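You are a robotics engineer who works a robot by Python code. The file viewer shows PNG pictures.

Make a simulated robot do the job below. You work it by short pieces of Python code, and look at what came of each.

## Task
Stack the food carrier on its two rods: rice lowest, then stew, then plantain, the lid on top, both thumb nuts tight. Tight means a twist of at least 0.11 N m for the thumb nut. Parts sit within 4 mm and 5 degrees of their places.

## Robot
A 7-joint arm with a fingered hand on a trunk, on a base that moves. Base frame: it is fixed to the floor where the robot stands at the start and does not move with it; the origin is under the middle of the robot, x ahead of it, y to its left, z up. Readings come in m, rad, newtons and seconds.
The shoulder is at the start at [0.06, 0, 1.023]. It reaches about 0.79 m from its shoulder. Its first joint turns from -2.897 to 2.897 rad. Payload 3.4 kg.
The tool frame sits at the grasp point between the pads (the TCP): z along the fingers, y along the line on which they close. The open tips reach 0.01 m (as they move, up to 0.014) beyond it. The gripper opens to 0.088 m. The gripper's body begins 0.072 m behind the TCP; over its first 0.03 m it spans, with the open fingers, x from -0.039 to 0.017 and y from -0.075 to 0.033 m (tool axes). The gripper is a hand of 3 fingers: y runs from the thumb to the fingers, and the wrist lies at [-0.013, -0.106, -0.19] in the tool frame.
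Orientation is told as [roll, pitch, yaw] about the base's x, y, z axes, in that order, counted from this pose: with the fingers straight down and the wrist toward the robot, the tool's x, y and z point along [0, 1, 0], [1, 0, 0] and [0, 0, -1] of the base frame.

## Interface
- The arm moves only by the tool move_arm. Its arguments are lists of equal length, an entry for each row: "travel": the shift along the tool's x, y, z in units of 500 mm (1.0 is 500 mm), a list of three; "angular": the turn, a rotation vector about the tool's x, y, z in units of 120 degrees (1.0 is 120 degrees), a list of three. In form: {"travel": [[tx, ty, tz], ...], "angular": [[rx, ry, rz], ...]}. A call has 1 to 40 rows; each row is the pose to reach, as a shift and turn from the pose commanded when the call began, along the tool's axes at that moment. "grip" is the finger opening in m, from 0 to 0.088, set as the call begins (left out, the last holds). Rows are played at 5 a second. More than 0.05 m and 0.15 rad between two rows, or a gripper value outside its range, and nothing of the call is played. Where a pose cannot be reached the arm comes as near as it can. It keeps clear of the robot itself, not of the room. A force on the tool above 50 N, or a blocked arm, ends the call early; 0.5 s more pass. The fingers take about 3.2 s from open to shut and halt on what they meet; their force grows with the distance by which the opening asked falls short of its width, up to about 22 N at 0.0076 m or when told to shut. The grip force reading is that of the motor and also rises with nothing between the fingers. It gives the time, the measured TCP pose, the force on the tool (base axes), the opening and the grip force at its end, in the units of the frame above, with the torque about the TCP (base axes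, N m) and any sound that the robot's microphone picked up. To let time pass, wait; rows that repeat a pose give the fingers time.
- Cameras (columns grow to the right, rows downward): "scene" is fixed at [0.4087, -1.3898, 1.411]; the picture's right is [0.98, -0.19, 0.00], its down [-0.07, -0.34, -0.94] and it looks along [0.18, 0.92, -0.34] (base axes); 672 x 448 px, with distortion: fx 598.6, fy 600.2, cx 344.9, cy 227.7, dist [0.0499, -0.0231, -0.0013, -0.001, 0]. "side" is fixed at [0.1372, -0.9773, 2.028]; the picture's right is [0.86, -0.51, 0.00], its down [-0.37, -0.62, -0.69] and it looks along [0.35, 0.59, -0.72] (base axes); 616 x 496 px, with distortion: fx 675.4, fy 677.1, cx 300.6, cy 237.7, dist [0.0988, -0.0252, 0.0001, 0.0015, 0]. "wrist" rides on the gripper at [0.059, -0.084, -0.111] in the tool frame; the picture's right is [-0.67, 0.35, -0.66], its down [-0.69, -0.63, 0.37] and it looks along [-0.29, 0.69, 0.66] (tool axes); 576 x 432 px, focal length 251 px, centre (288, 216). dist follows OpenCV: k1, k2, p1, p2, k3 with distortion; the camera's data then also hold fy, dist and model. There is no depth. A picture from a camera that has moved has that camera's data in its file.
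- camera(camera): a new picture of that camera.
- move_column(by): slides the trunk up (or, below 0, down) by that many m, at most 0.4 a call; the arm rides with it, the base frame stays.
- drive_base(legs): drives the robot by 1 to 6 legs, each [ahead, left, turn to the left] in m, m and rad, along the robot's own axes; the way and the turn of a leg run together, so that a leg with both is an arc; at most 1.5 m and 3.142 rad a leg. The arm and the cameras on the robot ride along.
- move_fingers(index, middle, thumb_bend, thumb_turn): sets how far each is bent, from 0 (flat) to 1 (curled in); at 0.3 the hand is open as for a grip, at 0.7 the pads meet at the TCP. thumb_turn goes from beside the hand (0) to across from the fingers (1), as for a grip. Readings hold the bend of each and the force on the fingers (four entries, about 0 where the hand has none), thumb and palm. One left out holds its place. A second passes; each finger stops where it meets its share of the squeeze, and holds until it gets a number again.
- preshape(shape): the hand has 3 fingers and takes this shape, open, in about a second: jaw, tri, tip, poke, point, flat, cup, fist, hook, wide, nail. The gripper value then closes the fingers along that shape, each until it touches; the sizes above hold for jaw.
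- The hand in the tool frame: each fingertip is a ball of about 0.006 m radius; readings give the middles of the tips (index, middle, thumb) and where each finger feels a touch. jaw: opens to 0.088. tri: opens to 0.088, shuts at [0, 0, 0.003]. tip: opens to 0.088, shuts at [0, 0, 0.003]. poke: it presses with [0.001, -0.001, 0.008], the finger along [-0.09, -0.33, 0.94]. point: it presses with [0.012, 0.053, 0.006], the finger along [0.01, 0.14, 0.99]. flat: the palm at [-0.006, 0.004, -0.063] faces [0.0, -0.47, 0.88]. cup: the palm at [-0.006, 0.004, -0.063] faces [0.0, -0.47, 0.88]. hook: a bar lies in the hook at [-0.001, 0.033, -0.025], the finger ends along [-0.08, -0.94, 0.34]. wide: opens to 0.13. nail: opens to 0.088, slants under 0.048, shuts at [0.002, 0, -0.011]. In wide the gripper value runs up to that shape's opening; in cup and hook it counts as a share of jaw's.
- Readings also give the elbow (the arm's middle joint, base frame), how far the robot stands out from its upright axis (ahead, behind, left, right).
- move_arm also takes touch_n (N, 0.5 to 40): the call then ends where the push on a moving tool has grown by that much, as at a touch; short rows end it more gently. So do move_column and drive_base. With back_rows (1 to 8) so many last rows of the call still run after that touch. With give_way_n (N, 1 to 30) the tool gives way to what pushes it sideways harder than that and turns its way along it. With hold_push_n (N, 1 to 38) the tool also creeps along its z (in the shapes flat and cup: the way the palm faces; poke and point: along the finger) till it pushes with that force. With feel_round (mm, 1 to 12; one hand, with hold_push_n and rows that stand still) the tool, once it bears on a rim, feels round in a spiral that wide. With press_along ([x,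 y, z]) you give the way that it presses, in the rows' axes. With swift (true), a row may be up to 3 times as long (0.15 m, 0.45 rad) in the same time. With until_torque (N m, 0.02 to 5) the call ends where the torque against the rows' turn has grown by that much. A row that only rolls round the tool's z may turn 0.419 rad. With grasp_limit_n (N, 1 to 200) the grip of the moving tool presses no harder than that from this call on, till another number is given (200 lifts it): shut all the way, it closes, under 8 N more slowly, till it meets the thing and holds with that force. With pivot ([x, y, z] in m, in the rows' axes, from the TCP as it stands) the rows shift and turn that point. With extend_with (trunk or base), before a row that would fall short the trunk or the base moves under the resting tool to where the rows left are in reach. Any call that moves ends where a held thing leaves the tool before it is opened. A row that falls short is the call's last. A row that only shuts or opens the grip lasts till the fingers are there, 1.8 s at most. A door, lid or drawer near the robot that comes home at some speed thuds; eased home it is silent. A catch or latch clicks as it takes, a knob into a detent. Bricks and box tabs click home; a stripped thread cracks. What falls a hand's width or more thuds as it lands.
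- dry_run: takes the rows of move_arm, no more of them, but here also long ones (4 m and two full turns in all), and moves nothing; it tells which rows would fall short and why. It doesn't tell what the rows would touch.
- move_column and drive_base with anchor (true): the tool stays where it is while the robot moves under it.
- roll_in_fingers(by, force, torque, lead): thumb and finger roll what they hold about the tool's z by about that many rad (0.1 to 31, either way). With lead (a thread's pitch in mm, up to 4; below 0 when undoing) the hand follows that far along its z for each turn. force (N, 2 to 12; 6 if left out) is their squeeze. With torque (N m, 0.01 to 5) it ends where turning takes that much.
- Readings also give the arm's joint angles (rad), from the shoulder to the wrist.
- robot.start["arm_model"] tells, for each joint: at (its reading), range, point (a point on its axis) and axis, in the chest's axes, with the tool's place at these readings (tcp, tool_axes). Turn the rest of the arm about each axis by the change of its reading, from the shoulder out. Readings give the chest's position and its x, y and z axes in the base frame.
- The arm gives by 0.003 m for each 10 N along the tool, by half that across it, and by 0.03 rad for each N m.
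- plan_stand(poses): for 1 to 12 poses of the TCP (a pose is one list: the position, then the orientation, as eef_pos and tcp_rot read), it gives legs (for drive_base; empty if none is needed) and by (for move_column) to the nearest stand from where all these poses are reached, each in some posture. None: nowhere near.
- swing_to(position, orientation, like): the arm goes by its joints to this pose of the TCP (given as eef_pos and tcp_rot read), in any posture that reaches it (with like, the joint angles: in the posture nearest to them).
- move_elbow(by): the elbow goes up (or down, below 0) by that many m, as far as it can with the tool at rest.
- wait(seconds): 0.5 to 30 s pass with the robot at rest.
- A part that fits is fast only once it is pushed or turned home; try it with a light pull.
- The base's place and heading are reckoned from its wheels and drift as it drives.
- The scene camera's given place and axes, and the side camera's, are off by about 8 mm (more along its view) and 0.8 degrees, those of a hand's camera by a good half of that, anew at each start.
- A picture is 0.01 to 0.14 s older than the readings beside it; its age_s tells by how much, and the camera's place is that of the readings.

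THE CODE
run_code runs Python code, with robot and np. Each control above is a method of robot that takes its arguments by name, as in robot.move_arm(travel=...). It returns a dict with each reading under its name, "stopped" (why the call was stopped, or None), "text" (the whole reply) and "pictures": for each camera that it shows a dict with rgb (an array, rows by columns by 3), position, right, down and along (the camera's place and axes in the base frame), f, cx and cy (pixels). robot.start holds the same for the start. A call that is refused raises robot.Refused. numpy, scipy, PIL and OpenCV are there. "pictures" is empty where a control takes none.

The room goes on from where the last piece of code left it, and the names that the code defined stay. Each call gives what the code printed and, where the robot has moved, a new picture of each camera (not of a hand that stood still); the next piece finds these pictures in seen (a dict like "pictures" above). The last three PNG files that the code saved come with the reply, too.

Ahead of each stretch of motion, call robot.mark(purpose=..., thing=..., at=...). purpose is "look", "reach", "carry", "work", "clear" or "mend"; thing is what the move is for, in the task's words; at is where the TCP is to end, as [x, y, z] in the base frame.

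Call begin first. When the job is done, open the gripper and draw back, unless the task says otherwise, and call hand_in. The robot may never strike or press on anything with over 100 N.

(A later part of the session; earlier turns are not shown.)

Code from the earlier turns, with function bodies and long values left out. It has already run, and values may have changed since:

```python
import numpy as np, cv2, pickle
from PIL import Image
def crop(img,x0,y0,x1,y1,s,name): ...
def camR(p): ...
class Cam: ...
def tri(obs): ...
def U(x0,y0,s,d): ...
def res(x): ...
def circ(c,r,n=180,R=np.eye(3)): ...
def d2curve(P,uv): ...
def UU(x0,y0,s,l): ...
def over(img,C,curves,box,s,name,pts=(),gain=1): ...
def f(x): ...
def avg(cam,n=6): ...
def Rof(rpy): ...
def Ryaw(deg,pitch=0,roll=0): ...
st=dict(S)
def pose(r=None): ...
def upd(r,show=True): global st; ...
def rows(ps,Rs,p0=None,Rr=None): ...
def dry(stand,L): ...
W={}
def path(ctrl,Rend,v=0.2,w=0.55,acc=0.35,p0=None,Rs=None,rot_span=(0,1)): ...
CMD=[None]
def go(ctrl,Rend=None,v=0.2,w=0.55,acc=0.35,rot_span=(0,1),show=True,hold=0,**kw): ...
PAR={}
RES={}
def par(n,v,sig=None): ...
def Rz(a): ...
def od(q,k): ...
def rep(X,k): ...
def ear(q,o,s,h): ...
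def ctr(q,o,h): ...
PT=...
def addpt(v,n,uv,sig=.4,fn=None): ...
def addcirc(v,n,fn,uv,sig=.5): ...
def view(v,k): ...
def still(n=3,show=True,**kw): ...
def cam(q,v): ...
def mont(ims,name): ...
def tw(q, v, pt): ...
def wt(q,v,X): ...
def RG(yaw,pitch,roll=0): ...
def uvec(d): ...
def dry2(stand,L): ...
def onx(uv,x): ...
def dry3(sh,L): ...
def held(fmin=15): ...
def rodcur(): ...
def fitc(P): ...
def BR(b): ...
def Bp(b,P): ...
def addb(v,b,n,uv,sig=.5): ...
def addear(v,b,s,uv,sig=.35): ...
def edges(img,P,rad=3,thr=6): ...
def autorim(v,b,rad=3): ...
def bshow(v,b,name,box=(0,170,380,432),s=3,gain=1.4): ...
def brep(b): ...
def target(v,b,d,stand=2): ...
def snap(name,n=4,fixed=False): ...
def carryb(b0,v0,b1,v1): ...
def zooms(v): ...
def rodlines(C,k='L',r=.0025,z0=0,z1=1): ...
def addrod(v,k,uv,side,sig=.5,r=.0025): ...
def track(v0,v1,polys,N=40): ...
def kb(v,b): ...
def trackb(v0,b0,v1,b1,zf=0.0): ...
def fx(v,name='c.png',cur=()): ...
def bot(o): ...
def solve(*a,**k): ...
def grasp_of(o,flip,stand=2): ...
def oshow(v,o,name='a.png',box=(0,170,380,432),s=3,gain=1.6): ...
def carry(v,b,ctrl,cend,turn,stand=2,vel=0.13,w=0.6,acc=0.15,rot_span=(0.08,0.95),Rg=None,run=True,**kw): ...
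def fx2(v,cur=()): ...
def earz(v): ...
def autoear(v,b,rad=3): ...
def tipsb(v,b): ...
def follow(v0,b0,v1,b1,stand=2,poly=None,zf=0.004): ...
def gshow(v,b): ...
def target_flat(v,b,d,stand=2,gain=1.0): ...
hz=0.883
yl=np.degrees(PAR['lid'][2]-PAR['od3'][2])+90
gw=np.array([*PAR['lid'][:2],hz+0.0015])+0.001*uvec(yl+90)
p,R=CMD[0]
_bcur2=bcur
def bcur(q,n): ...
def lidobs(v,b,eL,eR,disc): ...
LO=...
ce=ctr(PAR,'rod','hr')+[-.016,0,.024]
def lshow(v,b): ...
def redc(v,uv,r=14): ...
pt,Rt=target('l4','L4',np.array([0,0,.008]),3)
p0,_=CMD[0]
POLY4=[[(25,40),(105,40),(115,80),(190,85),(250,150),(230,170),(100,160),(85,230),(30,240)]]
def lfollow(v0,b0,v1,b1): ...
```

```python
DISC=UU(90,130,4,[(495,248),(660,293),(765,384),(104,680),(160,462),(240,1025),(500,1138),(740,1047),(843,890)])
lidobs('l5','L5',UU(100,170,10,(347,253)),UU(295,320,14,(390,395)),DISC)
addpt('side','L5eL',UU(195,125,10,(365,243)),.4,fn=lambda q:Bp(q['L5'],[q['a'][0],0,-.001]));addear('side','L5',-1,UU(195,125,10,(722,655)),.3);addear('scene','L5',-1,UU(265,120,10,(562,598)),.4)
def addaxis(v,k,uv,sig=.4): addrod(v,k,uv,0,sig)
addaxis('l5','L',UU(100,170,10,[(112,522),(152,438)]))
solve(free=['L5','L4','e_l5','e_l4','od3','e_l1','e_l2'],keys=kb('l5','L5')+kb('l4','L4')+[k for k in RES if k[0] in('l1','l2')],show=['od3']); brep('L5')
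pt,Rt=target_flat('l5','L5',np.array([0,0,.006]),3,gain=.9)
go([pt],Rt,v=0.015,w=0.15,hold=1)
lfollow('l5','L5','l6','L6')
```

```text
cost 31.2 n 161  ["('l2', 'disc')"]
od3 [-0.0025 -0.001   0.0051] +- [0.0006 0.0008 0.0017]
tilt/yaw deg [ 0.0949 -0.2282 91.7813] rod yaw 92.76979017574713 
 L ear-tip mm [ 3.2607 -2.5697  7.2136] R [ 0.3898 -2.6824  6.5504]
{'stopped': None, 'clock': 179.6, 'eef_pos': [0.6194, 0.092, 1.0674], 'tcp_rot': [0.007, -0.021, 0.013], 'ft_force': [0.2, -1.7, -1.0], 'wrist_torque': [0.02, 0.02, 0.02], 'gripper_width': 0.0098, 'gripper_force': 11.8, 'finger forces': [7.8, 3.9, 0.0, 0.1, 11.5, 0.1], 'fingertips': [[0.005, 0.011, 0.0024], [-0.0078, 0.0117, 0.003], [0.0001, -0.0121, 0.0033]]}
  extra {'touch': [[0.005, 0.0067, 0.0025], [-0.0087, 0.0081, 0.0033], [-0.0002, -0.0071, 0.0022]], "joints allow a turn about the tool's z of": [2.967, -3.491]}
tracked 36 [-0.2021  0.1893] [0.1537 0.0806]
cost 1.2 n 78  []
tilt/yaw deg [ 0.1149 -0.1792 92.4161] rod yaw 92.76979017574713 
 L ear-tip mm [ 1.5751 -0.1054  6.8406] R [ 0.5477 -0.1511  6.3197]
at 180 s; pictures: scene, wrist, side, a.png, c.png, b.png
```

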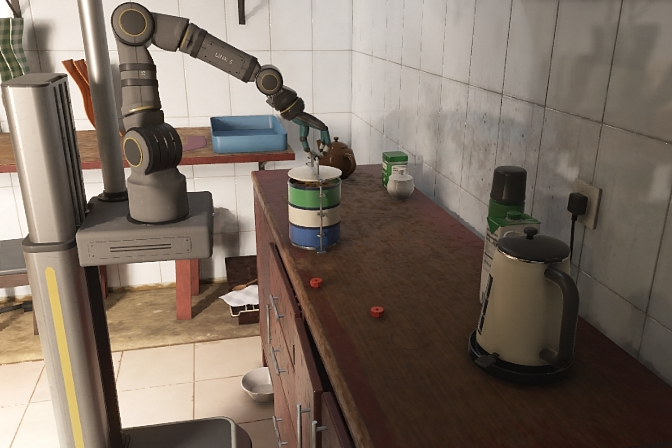

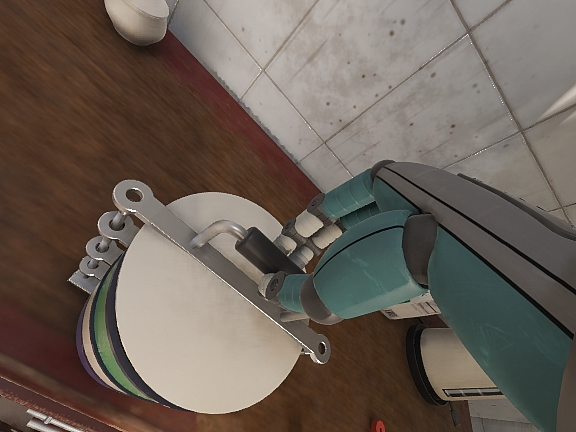

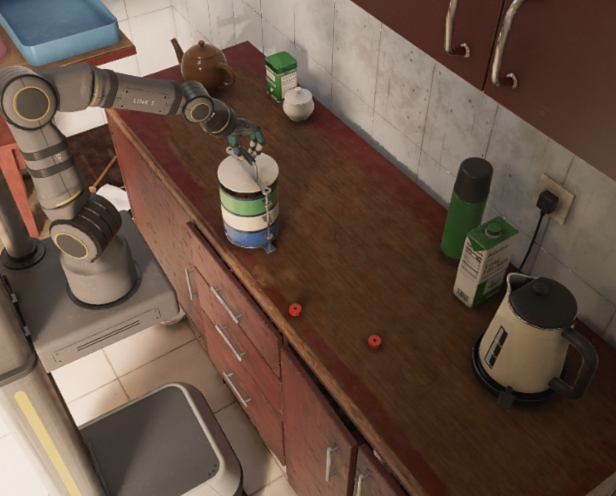

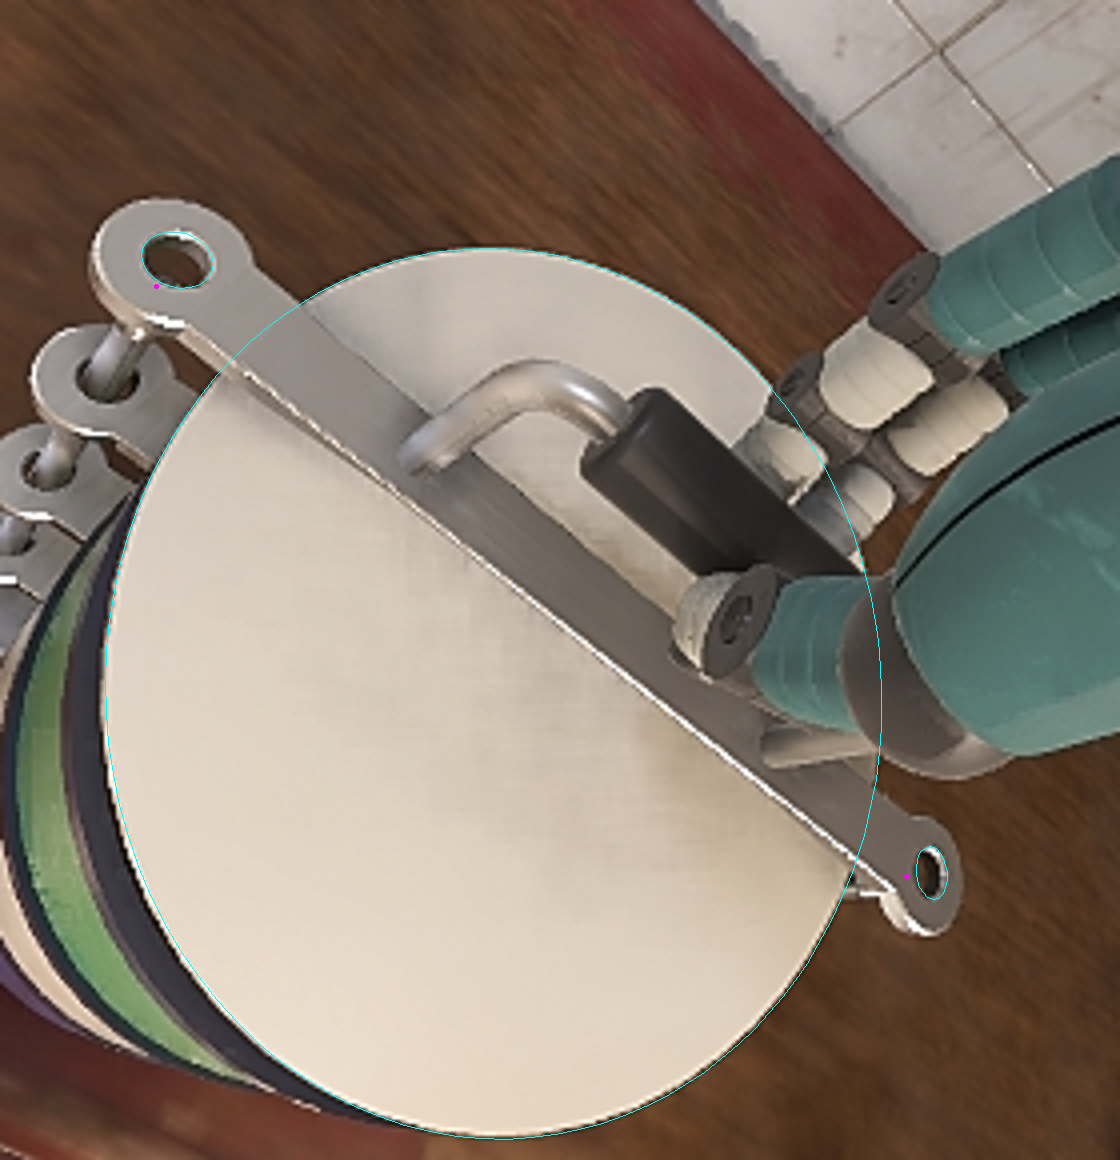

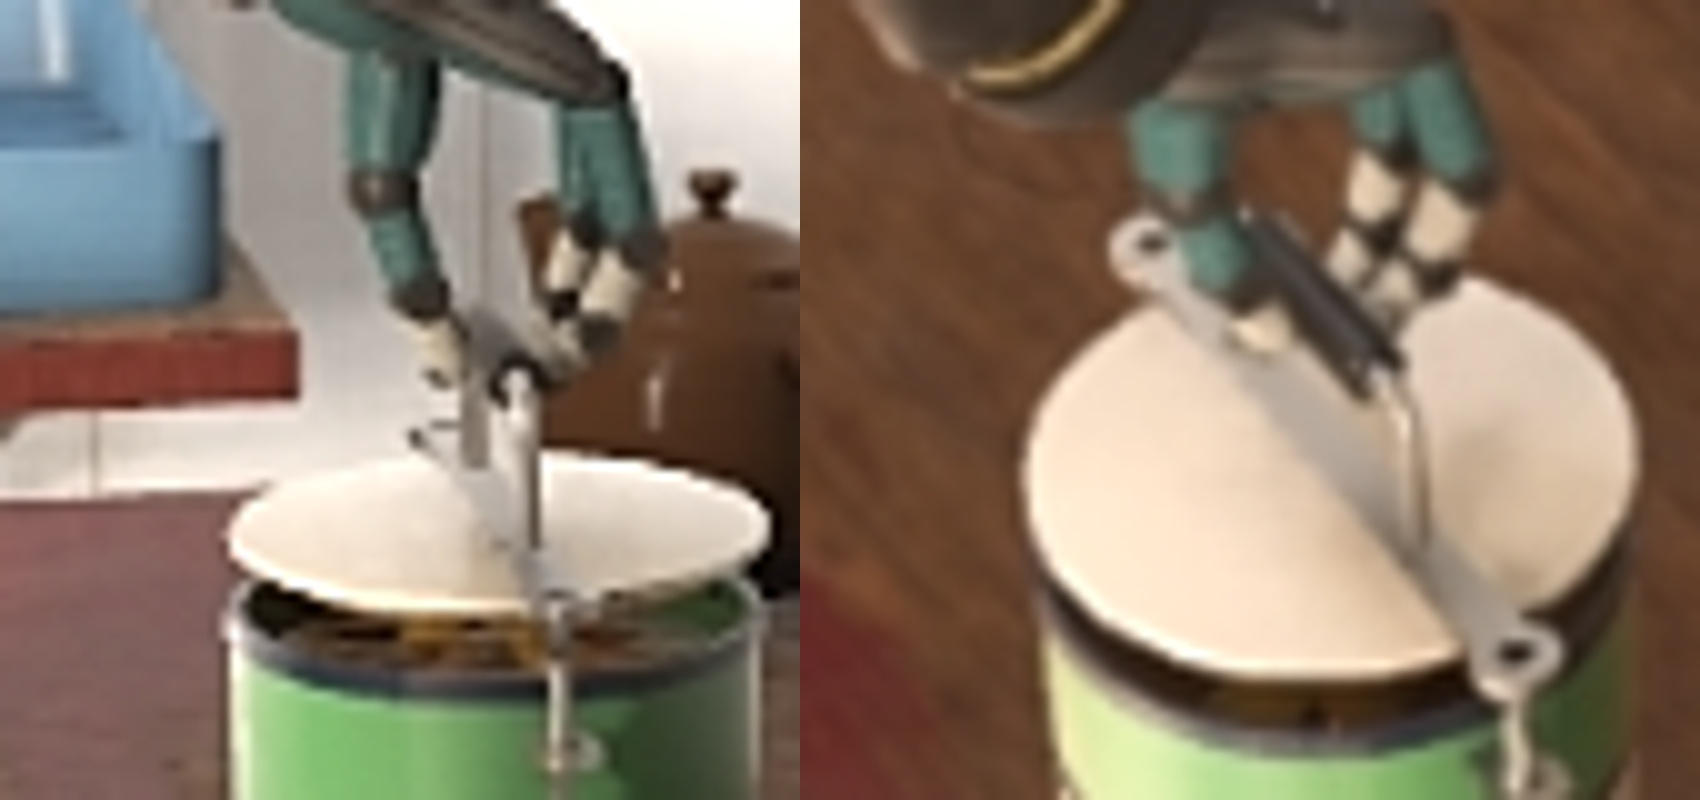

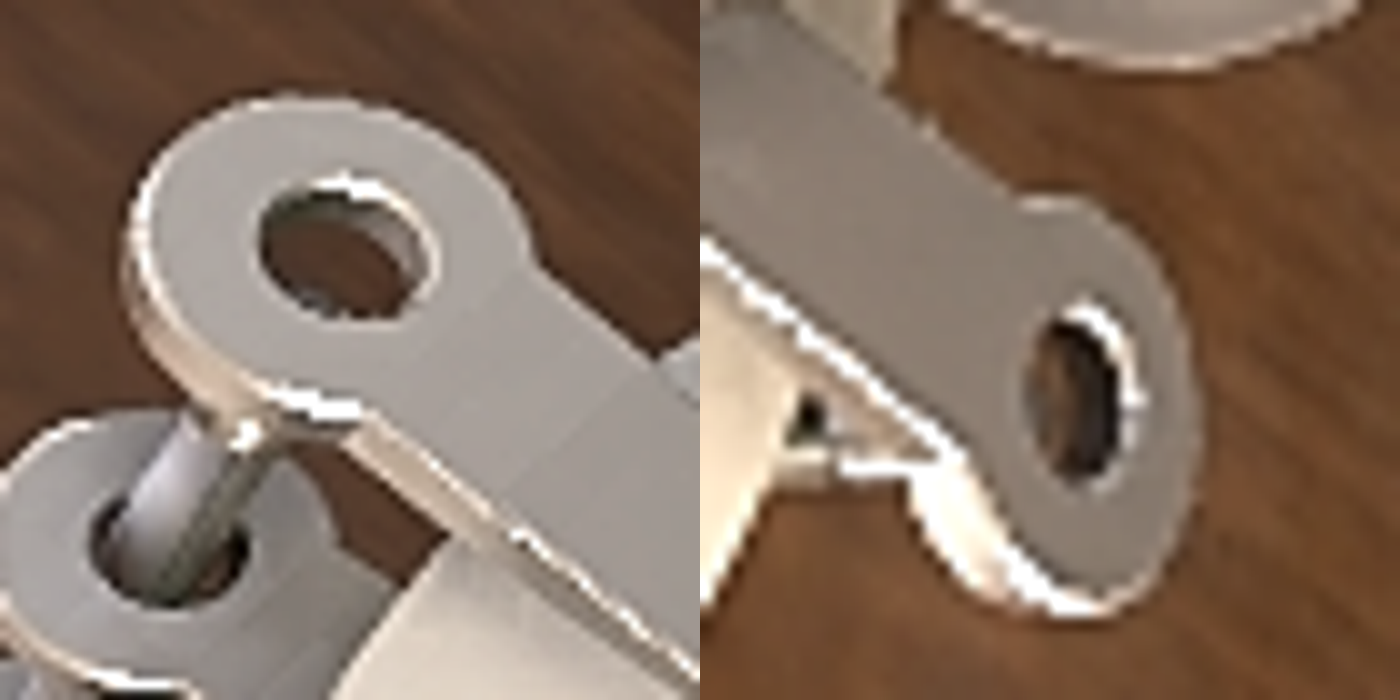

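```python
p,R=CMD[0]
go([p+[-.001,0,-.0015],p+[-.001,0,-.024]],Rz(.004)@R,v=0.012,touch_n=4,rot_span=(0,.2),show='all')
lfollow('l6','L6','l7','L7')
```

```text
clock: 182.5
eef_pos: [0.6176, 0.0921, 1.0471]
tcp_rot: [0.007, -0.021, 0.024]
ft_force: [0.5, 0.7, -0.6]
wrist_torque: [0.01, 0.0, 0.01]
gripper_width: 0.0098
gripper_force: 12.4
shape: jaw
bend: [0.66, 0.65, 0.65, 1.0]
finger forces: [8.2, 4.0, 0.0, 0.0, 12.0, 0.1]
fingertips: [[0.005, 0.011, 0.0024], [-0.0079, 0.0113, 0.0024], [0.0009, -0.0111, 0.0028]]
touch: [[0.0052, 0.0076, 0.0027], [-0.0083, 0.0068, 0.0028], [0.0014, -0.0077, 0.0023]]
joint angles: [0.866, -0.274, 1.033, 2.283, 0.332, 0.353, -0.063]
elbow: [0.2283, 0.0632, 1.3675]
joints allow a turn about the tool's z of: [3.142, -3.665]
trunk travel left (down, up): [-0.588, 0.002]
robot x, y, heading: [0.1803, 0.0058, -0.005]
stands out: [0.483, 0.26, 0.27, 0.271]
chest position: [0.1805, 0.0057, 1.1146]
chest axes: [[1.0, 0.0003, 0.0005], [-0.0003, 1.0, -0.0007], [-0.0005, 0.0007, 1.0]]
stopped in row 12: the force on the tool changed by as much as was asked; the commanded pose now lies on the row's line, as far along as the tool got
tracked 37 [ 2.0023 -0.7538] [0.3342 0.1255]
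cost 4.6 n 80  []
tilt/yaw deg [-0.0137 -0.0655 92.9181] rod yaw 92.76979017574713 
 L ear-tip mm [ -0.5035   0.7702 -12.2986] R [ -0.0729   0.7917 -12.489 ]
at 183 s; pictures: scene, wrist, side, a.png, c.png, b.png
```

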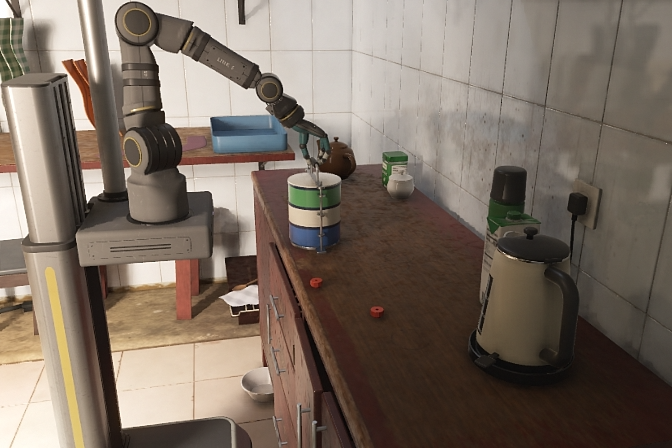

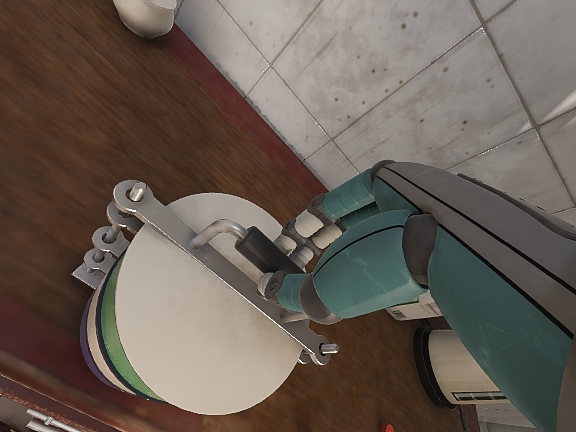

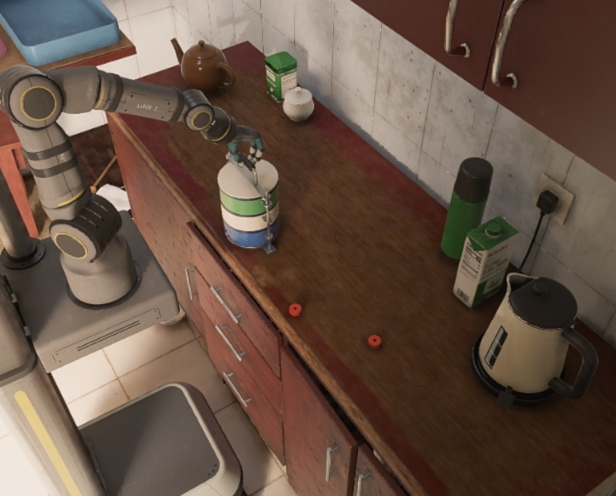

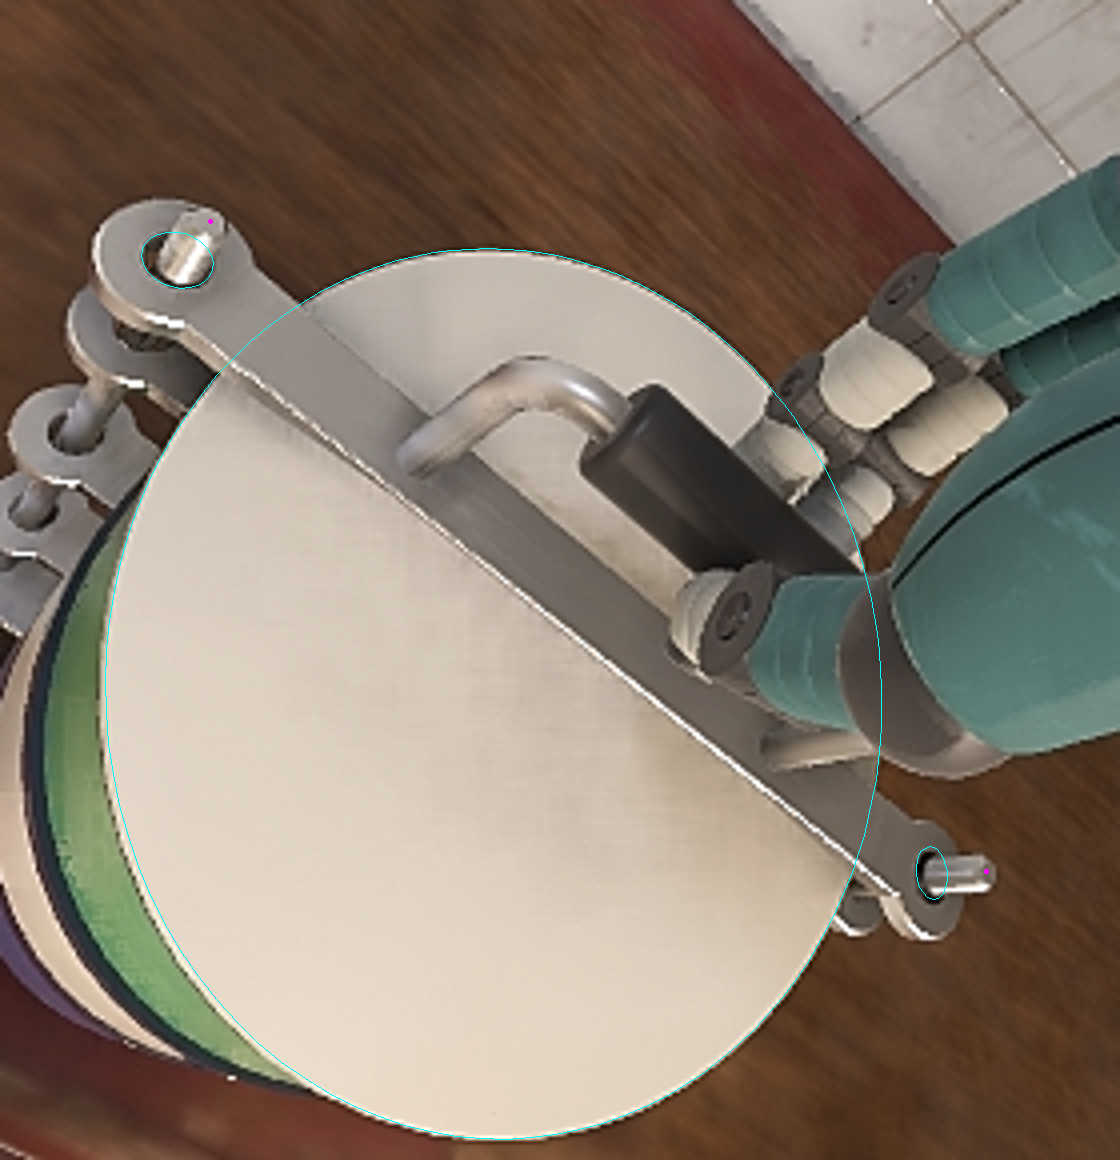

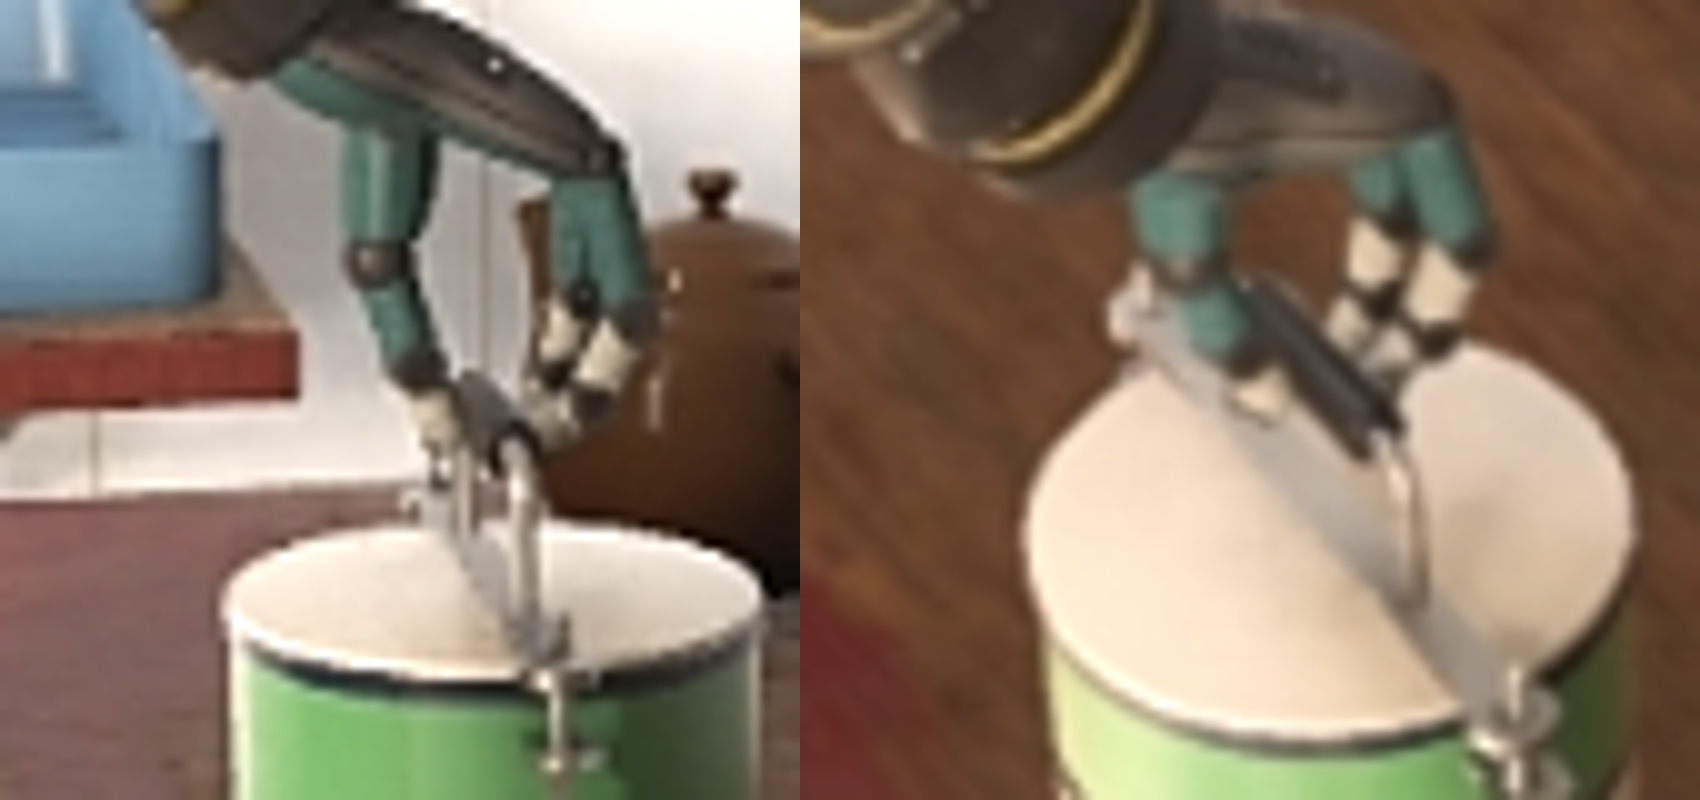

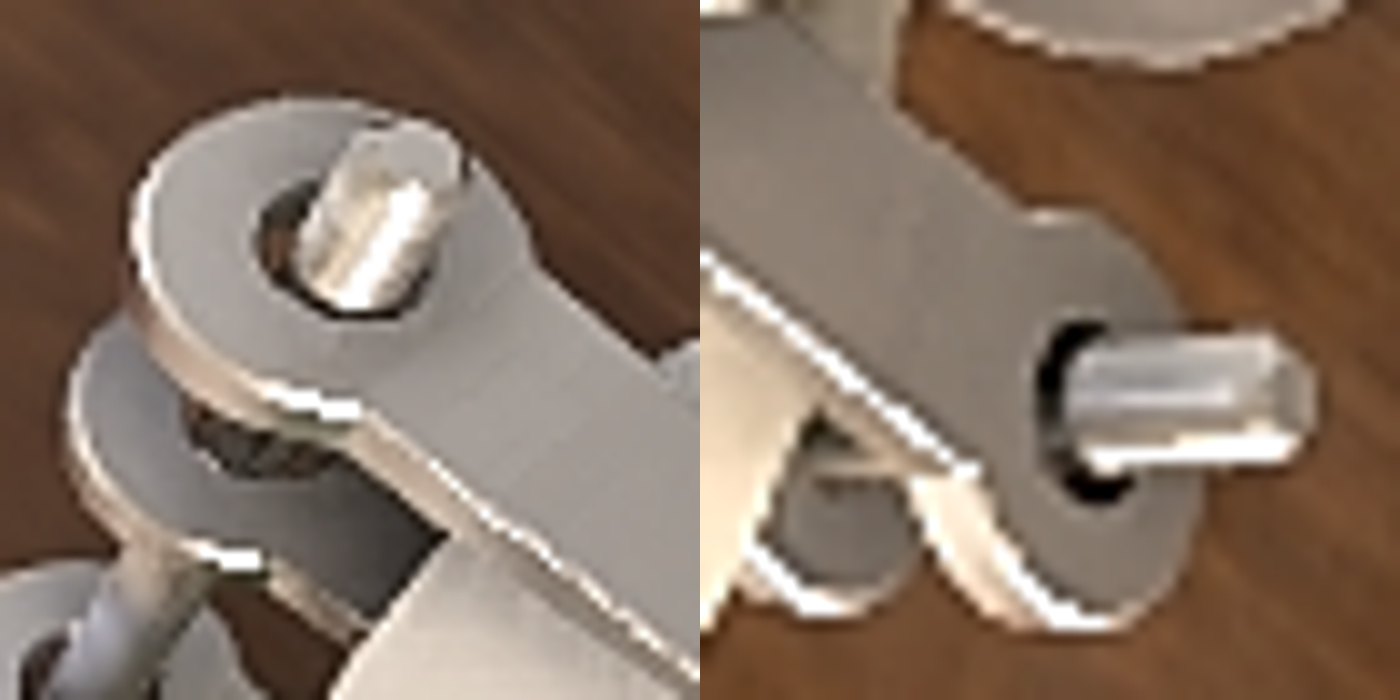

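```python
import inspect
a=avg('scene',6); b=avg('side',6); c=avg('wrist',4)
def rgbof(x): return x['rgb'] if isinstance(x,dict) else x
Image.fromarray(np.asarray(rgbof(a)).astype(np.uint8)).resize((1344,896),Image.BICUBIC).save('a.png')
Image.fromarray(np.asarray(rgbof(b)).astype(np.uint8)).resize((1232,992),Image.BICUBIC).save('b.png')
Image.fromarray(np.asarray(rgbof(c)).astype(np.uint8)).resize((1152,864),Image.BICUBIC).save('c.png')
print(robot.start['arm_model'])
for n in ['n1','n2','Lt','Rt']: print(n, PT[n](PAR), rep(PT[n](PAR),3))
print([k for k in RES if k[1] in('n1','n2')])
```

```text
{'at': [0.10402, -0.14539, -0.06336, 1.627, 0.10873, 1.02364, -0.19583], 'range': [[-2.86234, 2.86234], [-1.46608, 2.05949], [-2.56563, 2.56563], [0.03491, 2.56563], [-2.86234, 2.86234], [-2.00713, 2.00713], [-3.00197, 3.00197]], 'point': [[0.0604, -0.0004, -0.1532], [0.0605, -0.0005, 0.0003], [0.0493, 0.0006, 0.0776], [0.0566, -0.0024, 0.2629], [0.1512, -0.0187, 0.3058], [0.3586, -0.0538, 0.3244], [0.4007, -0.0538, 0.2685]], 'axis': [[-0.0005, 0.0005, -1.0], [0.1039, 0.9946, 0.0004], [-0.1436, 0.0146, 0.9895], [0.166, 0.9861, 0.0096], [0.9822, -0.1662, 0.0881], [0.1554, 0.9808, 0.1175], [0.6014, 0.0004, -0.7989]], 'slides': [False, False, False, False, False, False, False], 'tcp': [0.4644, -0.041, 0.1346], 'tool_axes': [[0.0, 1.0, 0.0005], [1.0, 0.0, -0.0005], [-0.0005, 0.0005, -1.0]]}
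n1 [ 0.5802 -0.1822  0.8467] [ 0.5817 -0.1832  0.8467]
n2 [ 0.6813 -0.3384  0.8467] [ 0.6821 -0.3399  0.8467]
Lt [0.6123 0.1756 1.02  ] [0.6157 0.1744 1.02  ]
Rt [0.6203 0.0093 1.02  ] [0.6229 0.0081 1.02  ]
[('scene', 'n1'), ('scene', 'n2'), ('side', 'n1'), ('side', 'n2'), ('start', 'n1'), ('d1', 'n2'), ('p1', 'n2'), ('p1', 'n1'), ('p2', 'n1'), ('p2', 'n2'), ('p3', 'n1')]
at 183 s; pictures: a.png, b.png, c.png
```

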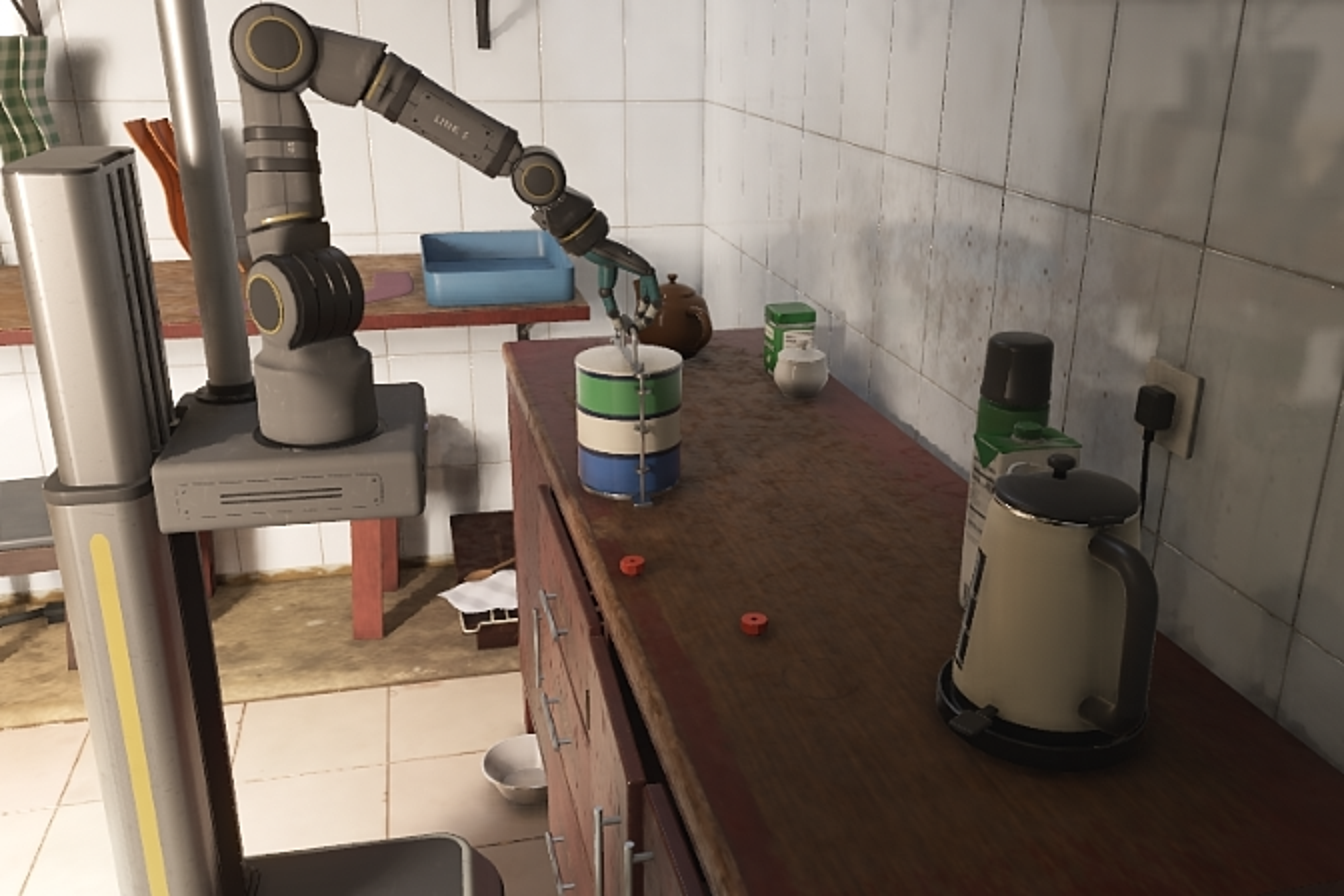

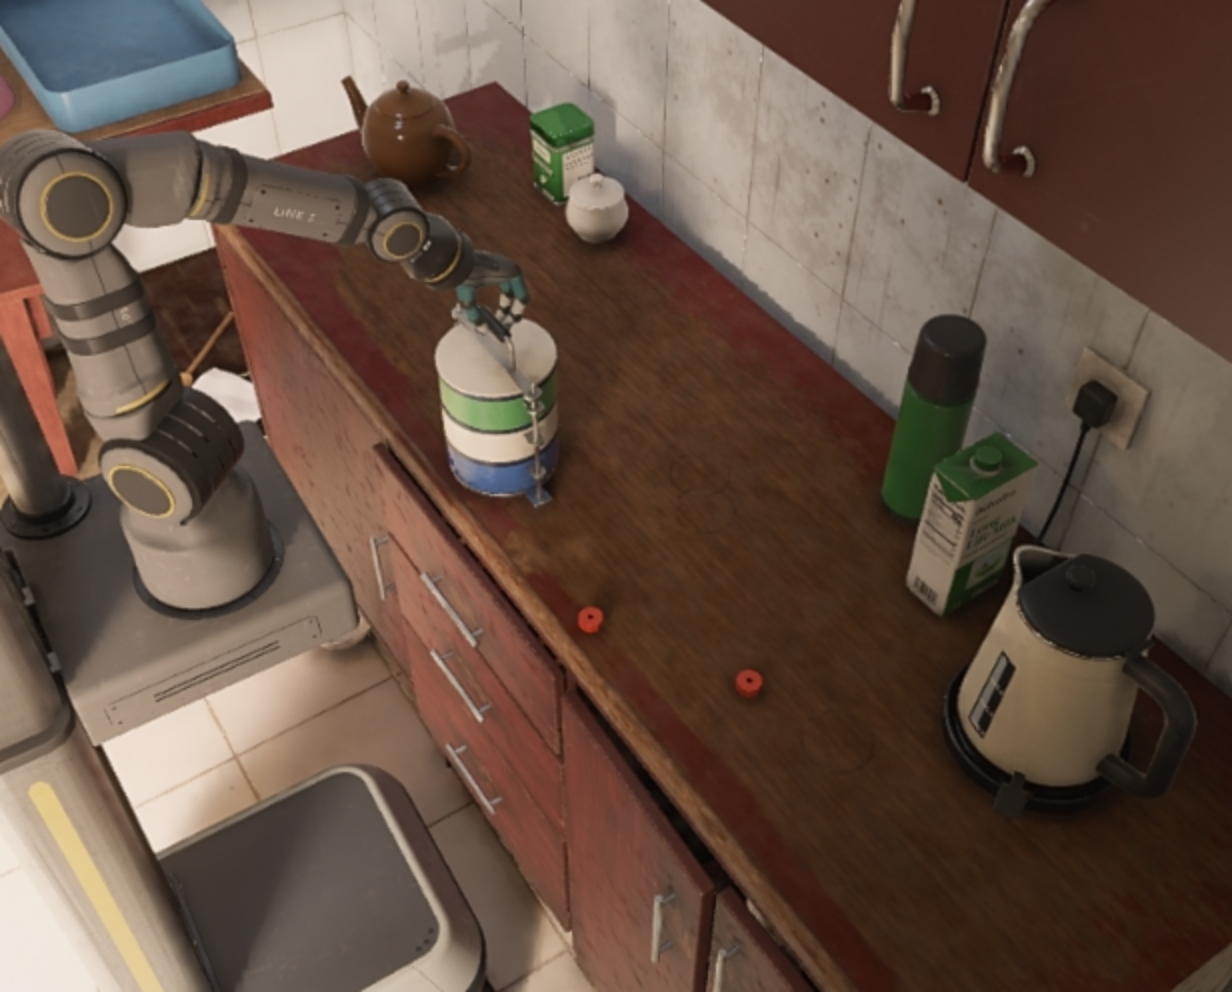

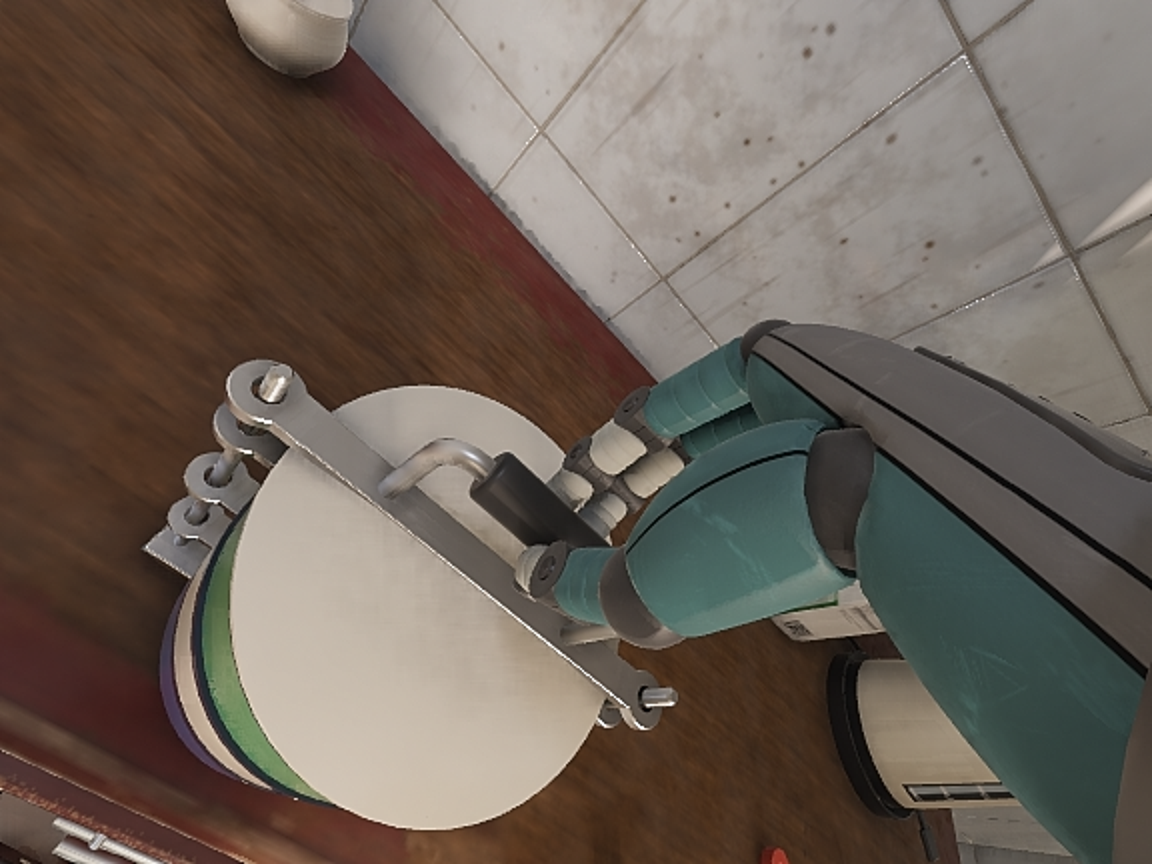

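```python
addpt('l7','Lt',UU(100,170,10,(412,152)),.5); addpt('l7','Rt',UU(295,320,14,(595,397)),.5)
for n in('Lt','Rt'): print(n,RES['l7',n][1](PAR,cam(PAR,'l7')))
solve(['e_l7'],[k for k in RES if k[0]=='l7'],show=True); print(PAR['e_l7'])
p,R=pose()
for n in('Lt','Rt'): print(n,RES['l7',n][1](PAR,cam(PAR,'l7')), p+R@wt(PAR,'l7',PT[n](PAR)))
ims=[]
for nm,img in(('scene',a),('side',b)):
    C=cam(PAR,nm)
    for n in('n1','n2'):
        X=PT[n](PAR); u=C.proj(X); x0,y0=int(u[0])-14,int(u[1])-14
        ims.append(over(rgbof(img),C,[],(x0,y0,x0+28,y0+28),16,None,[X],1.3))
M=Image.new('RGB',(896,896))
for i,im in enumerate(ims): M.paste(im,(448*(i%2),448*(i//2)))
M.save('a.png')
Image.fromarray(np.asarray(rgbof(c)).astype(np.uint8)).crop((105,170,165,225)).resize((960,880),Image.BICUBIC).save('b.png')
N1=rep(PT['n1'](PAR),3); N2=rep(PT['n2'](PAR),3); RT=rep(PT['Rt'](PAR),3); LT=rep(PT['Lt'](PAR),3)
ps=[p+[0,0,.04],N1+[0,0,.05],N1+[0,0,-.004],RT+[0,0,.03],RT+[0,0,0],RT+[0,0,.04],N2+[0,0,.05],N2-[0,0,.004],RT+[0,0,.08],LT+[0,0,.06],LT]
RR=[R,RG(-10,0),RG(-10,0),RG(3,0),RG(3,0),RG(3,0),RG(-25,0),RG(-25,0),RG(0,0),RG(15,0),RG(15,0)]
print(robot.dry_run(**rows(ps,RR))['text'])
```

```text
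Lt [2.9055 0.3341]
Rt [-1.8334 -0.8337]
cost 7.8 n 84  []
[0.0011 0.     0.0005 0.0019 0.0019 0.0025]
Lt [ 1.6088 -0.0149] [0.6142 0.1738 1.0191]
Rt [-1.4773 -0.2773] [0.6213 0.0074 1.0192]
every row is in reach
fingertips at the last pose, as now bent (base frame): [[0.626, 0.182, 1.017], [0.63, 0.17, 1.017], [0.605, 0.172, 1.017]]
at 183 s; pictures: scene, wrist, side, a.png, b.png
```

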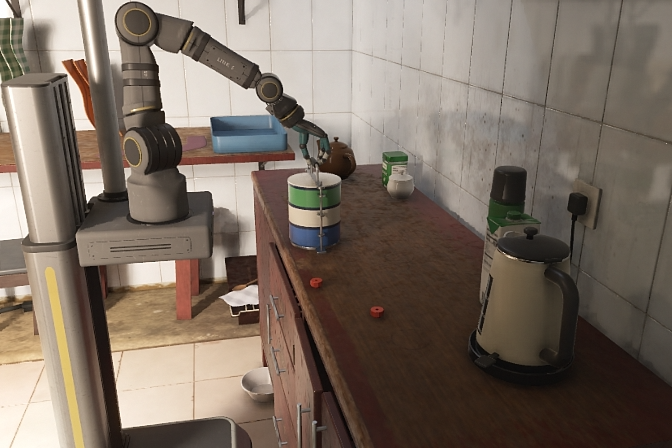

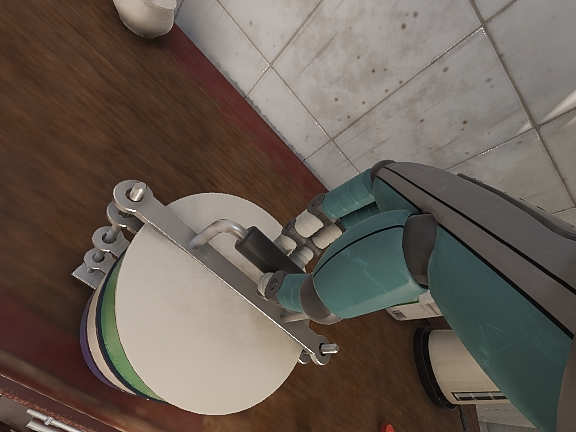

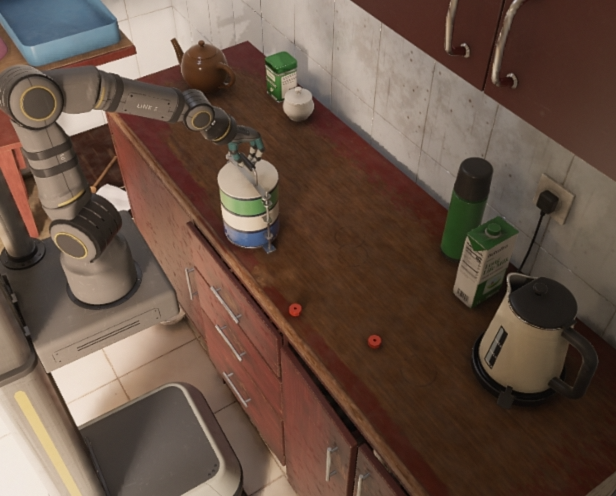

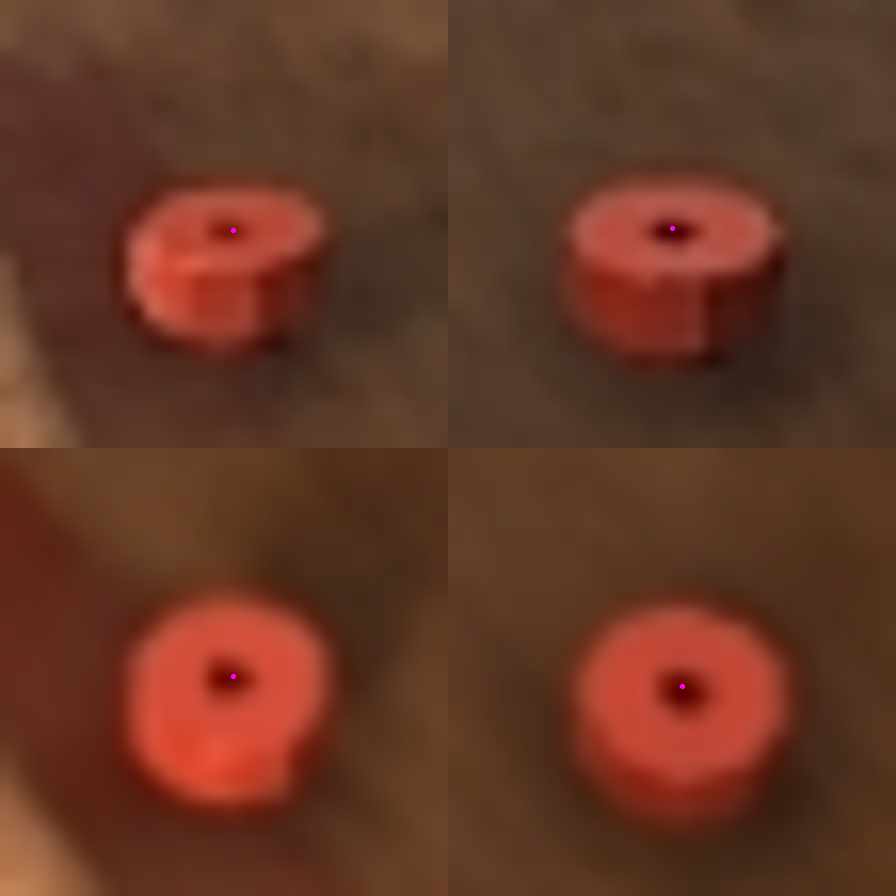

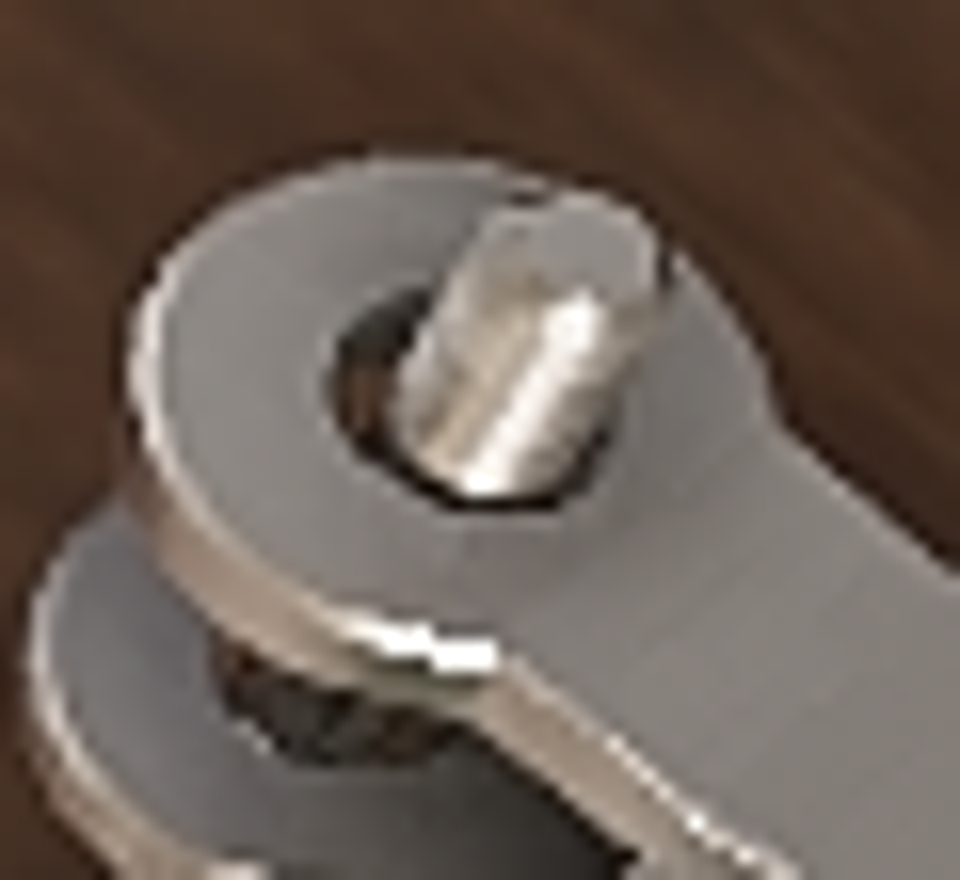

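```python
p,R=pose()
robot.mark(purpose='clear',thing='lid',at=p.tolist())
r=robot.preshape(shape='tip'); upd(r,'all')
assert r['stopped'] is None and r['gripper_width']>0.06
H=N1+[-.001,0,.03]
robot.mark(purpose='reach',thing='thumb nut',at=(N1+[0,0,-.004]).tolist())
CMD[0]=None
r=go([[.618,.08,1.095],[.61,-.06,1.095],[H[0],H[1],1.0],H],RG(-10,0),v=.2,grip=.048,grasp_limit_n=200)
snap('m1',fixed=True); view('m1',3)
C=cam(PAR,'m1'); X=PT['n1'](PAR); u=C.proj(X); x0,y0=int(u[0])-50,int(u[1])-45; print(x0,y0)
over(W['m1']['rgb'],C,[],(x0,y0,x0+100,y0+90),10,'a.png',[X],1.2); print(st['fingertips'],st['joint angles'])
```

```text
clock: 183.4
eef_pos: [0.6179, 0.0926, 1.0469]
tcp_rot: [0.007, -0.021, 0.022]
ft_force: [0.6, 0.1, 0.4]
wrist_torque: [-0.01, 0.0, -0.01]
gripper_width: 0.0787
gripper_force: 0.1
shape: tip
bend: [0.32, 0.91, 0.35, 0.98]
finger forces: [0.0, 0.1, 0.1, 0.0, 0.0, 0.0]
fingertips: [[0.0004, 0.0467, 0.0029], [-0.0083, -0.0023, -0.0373], [-0.0002, -0.048, 0.002]]
joint angles: [0.871, -0.272, 1.04, 2.281, 0.328, 0.351, -0.058]
elbow: [0.2328, 0.064, 1.3707]
trunk travel left (down, up): [-0.588, 0.002]
robot x, y, heading: [0.1803, 0.0058, -0.005]
stands out: [0.493, 0.26, 0.27, 0.271]
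chest position: [0.1804, 0.0057, 1.1147]
chest axes: [[1.0, 0.0003, 0.0006], [-0.0003, 1.0, -0.0007], [-0.0006, 0.0007, 1.0]]
{'stopped': None, 'clock': 187.0, 'eef_pos': [0.5811, -0.1833, 0.8758], 'tcp_rot': [-0.001, -0.002, -0.171], 'ft_force': [0.0, 0.5, 0.4], 'wrist_torque': [0.0, 0.01, -0.04], 'gripper_width': 0.0474, 'gripper_force': 0.0, 'finger forces': [0.0, 0.0, 0.0, 0.1, 0.0, 0.1], 'fingertips': [[0.0003, 0.0307, 0.003], [-0.0076, -0.0031, -0.0389], [0.0, -0.0313, 0.0017]]}
  extra {"joints allow a turn about the tool's z of": [0.0, 0.0]}
202 231
[[0.0003, 0.0307, 0.003], [-0.0076, -0.0031, -0.0389], [0.0, -0.0313, 0.0017]] [0.787, 0.443, 0.127, 2.29, 2.147, 0.297, -2.609]
at 187 s; pictures: scene, wrist, side, a.png
```

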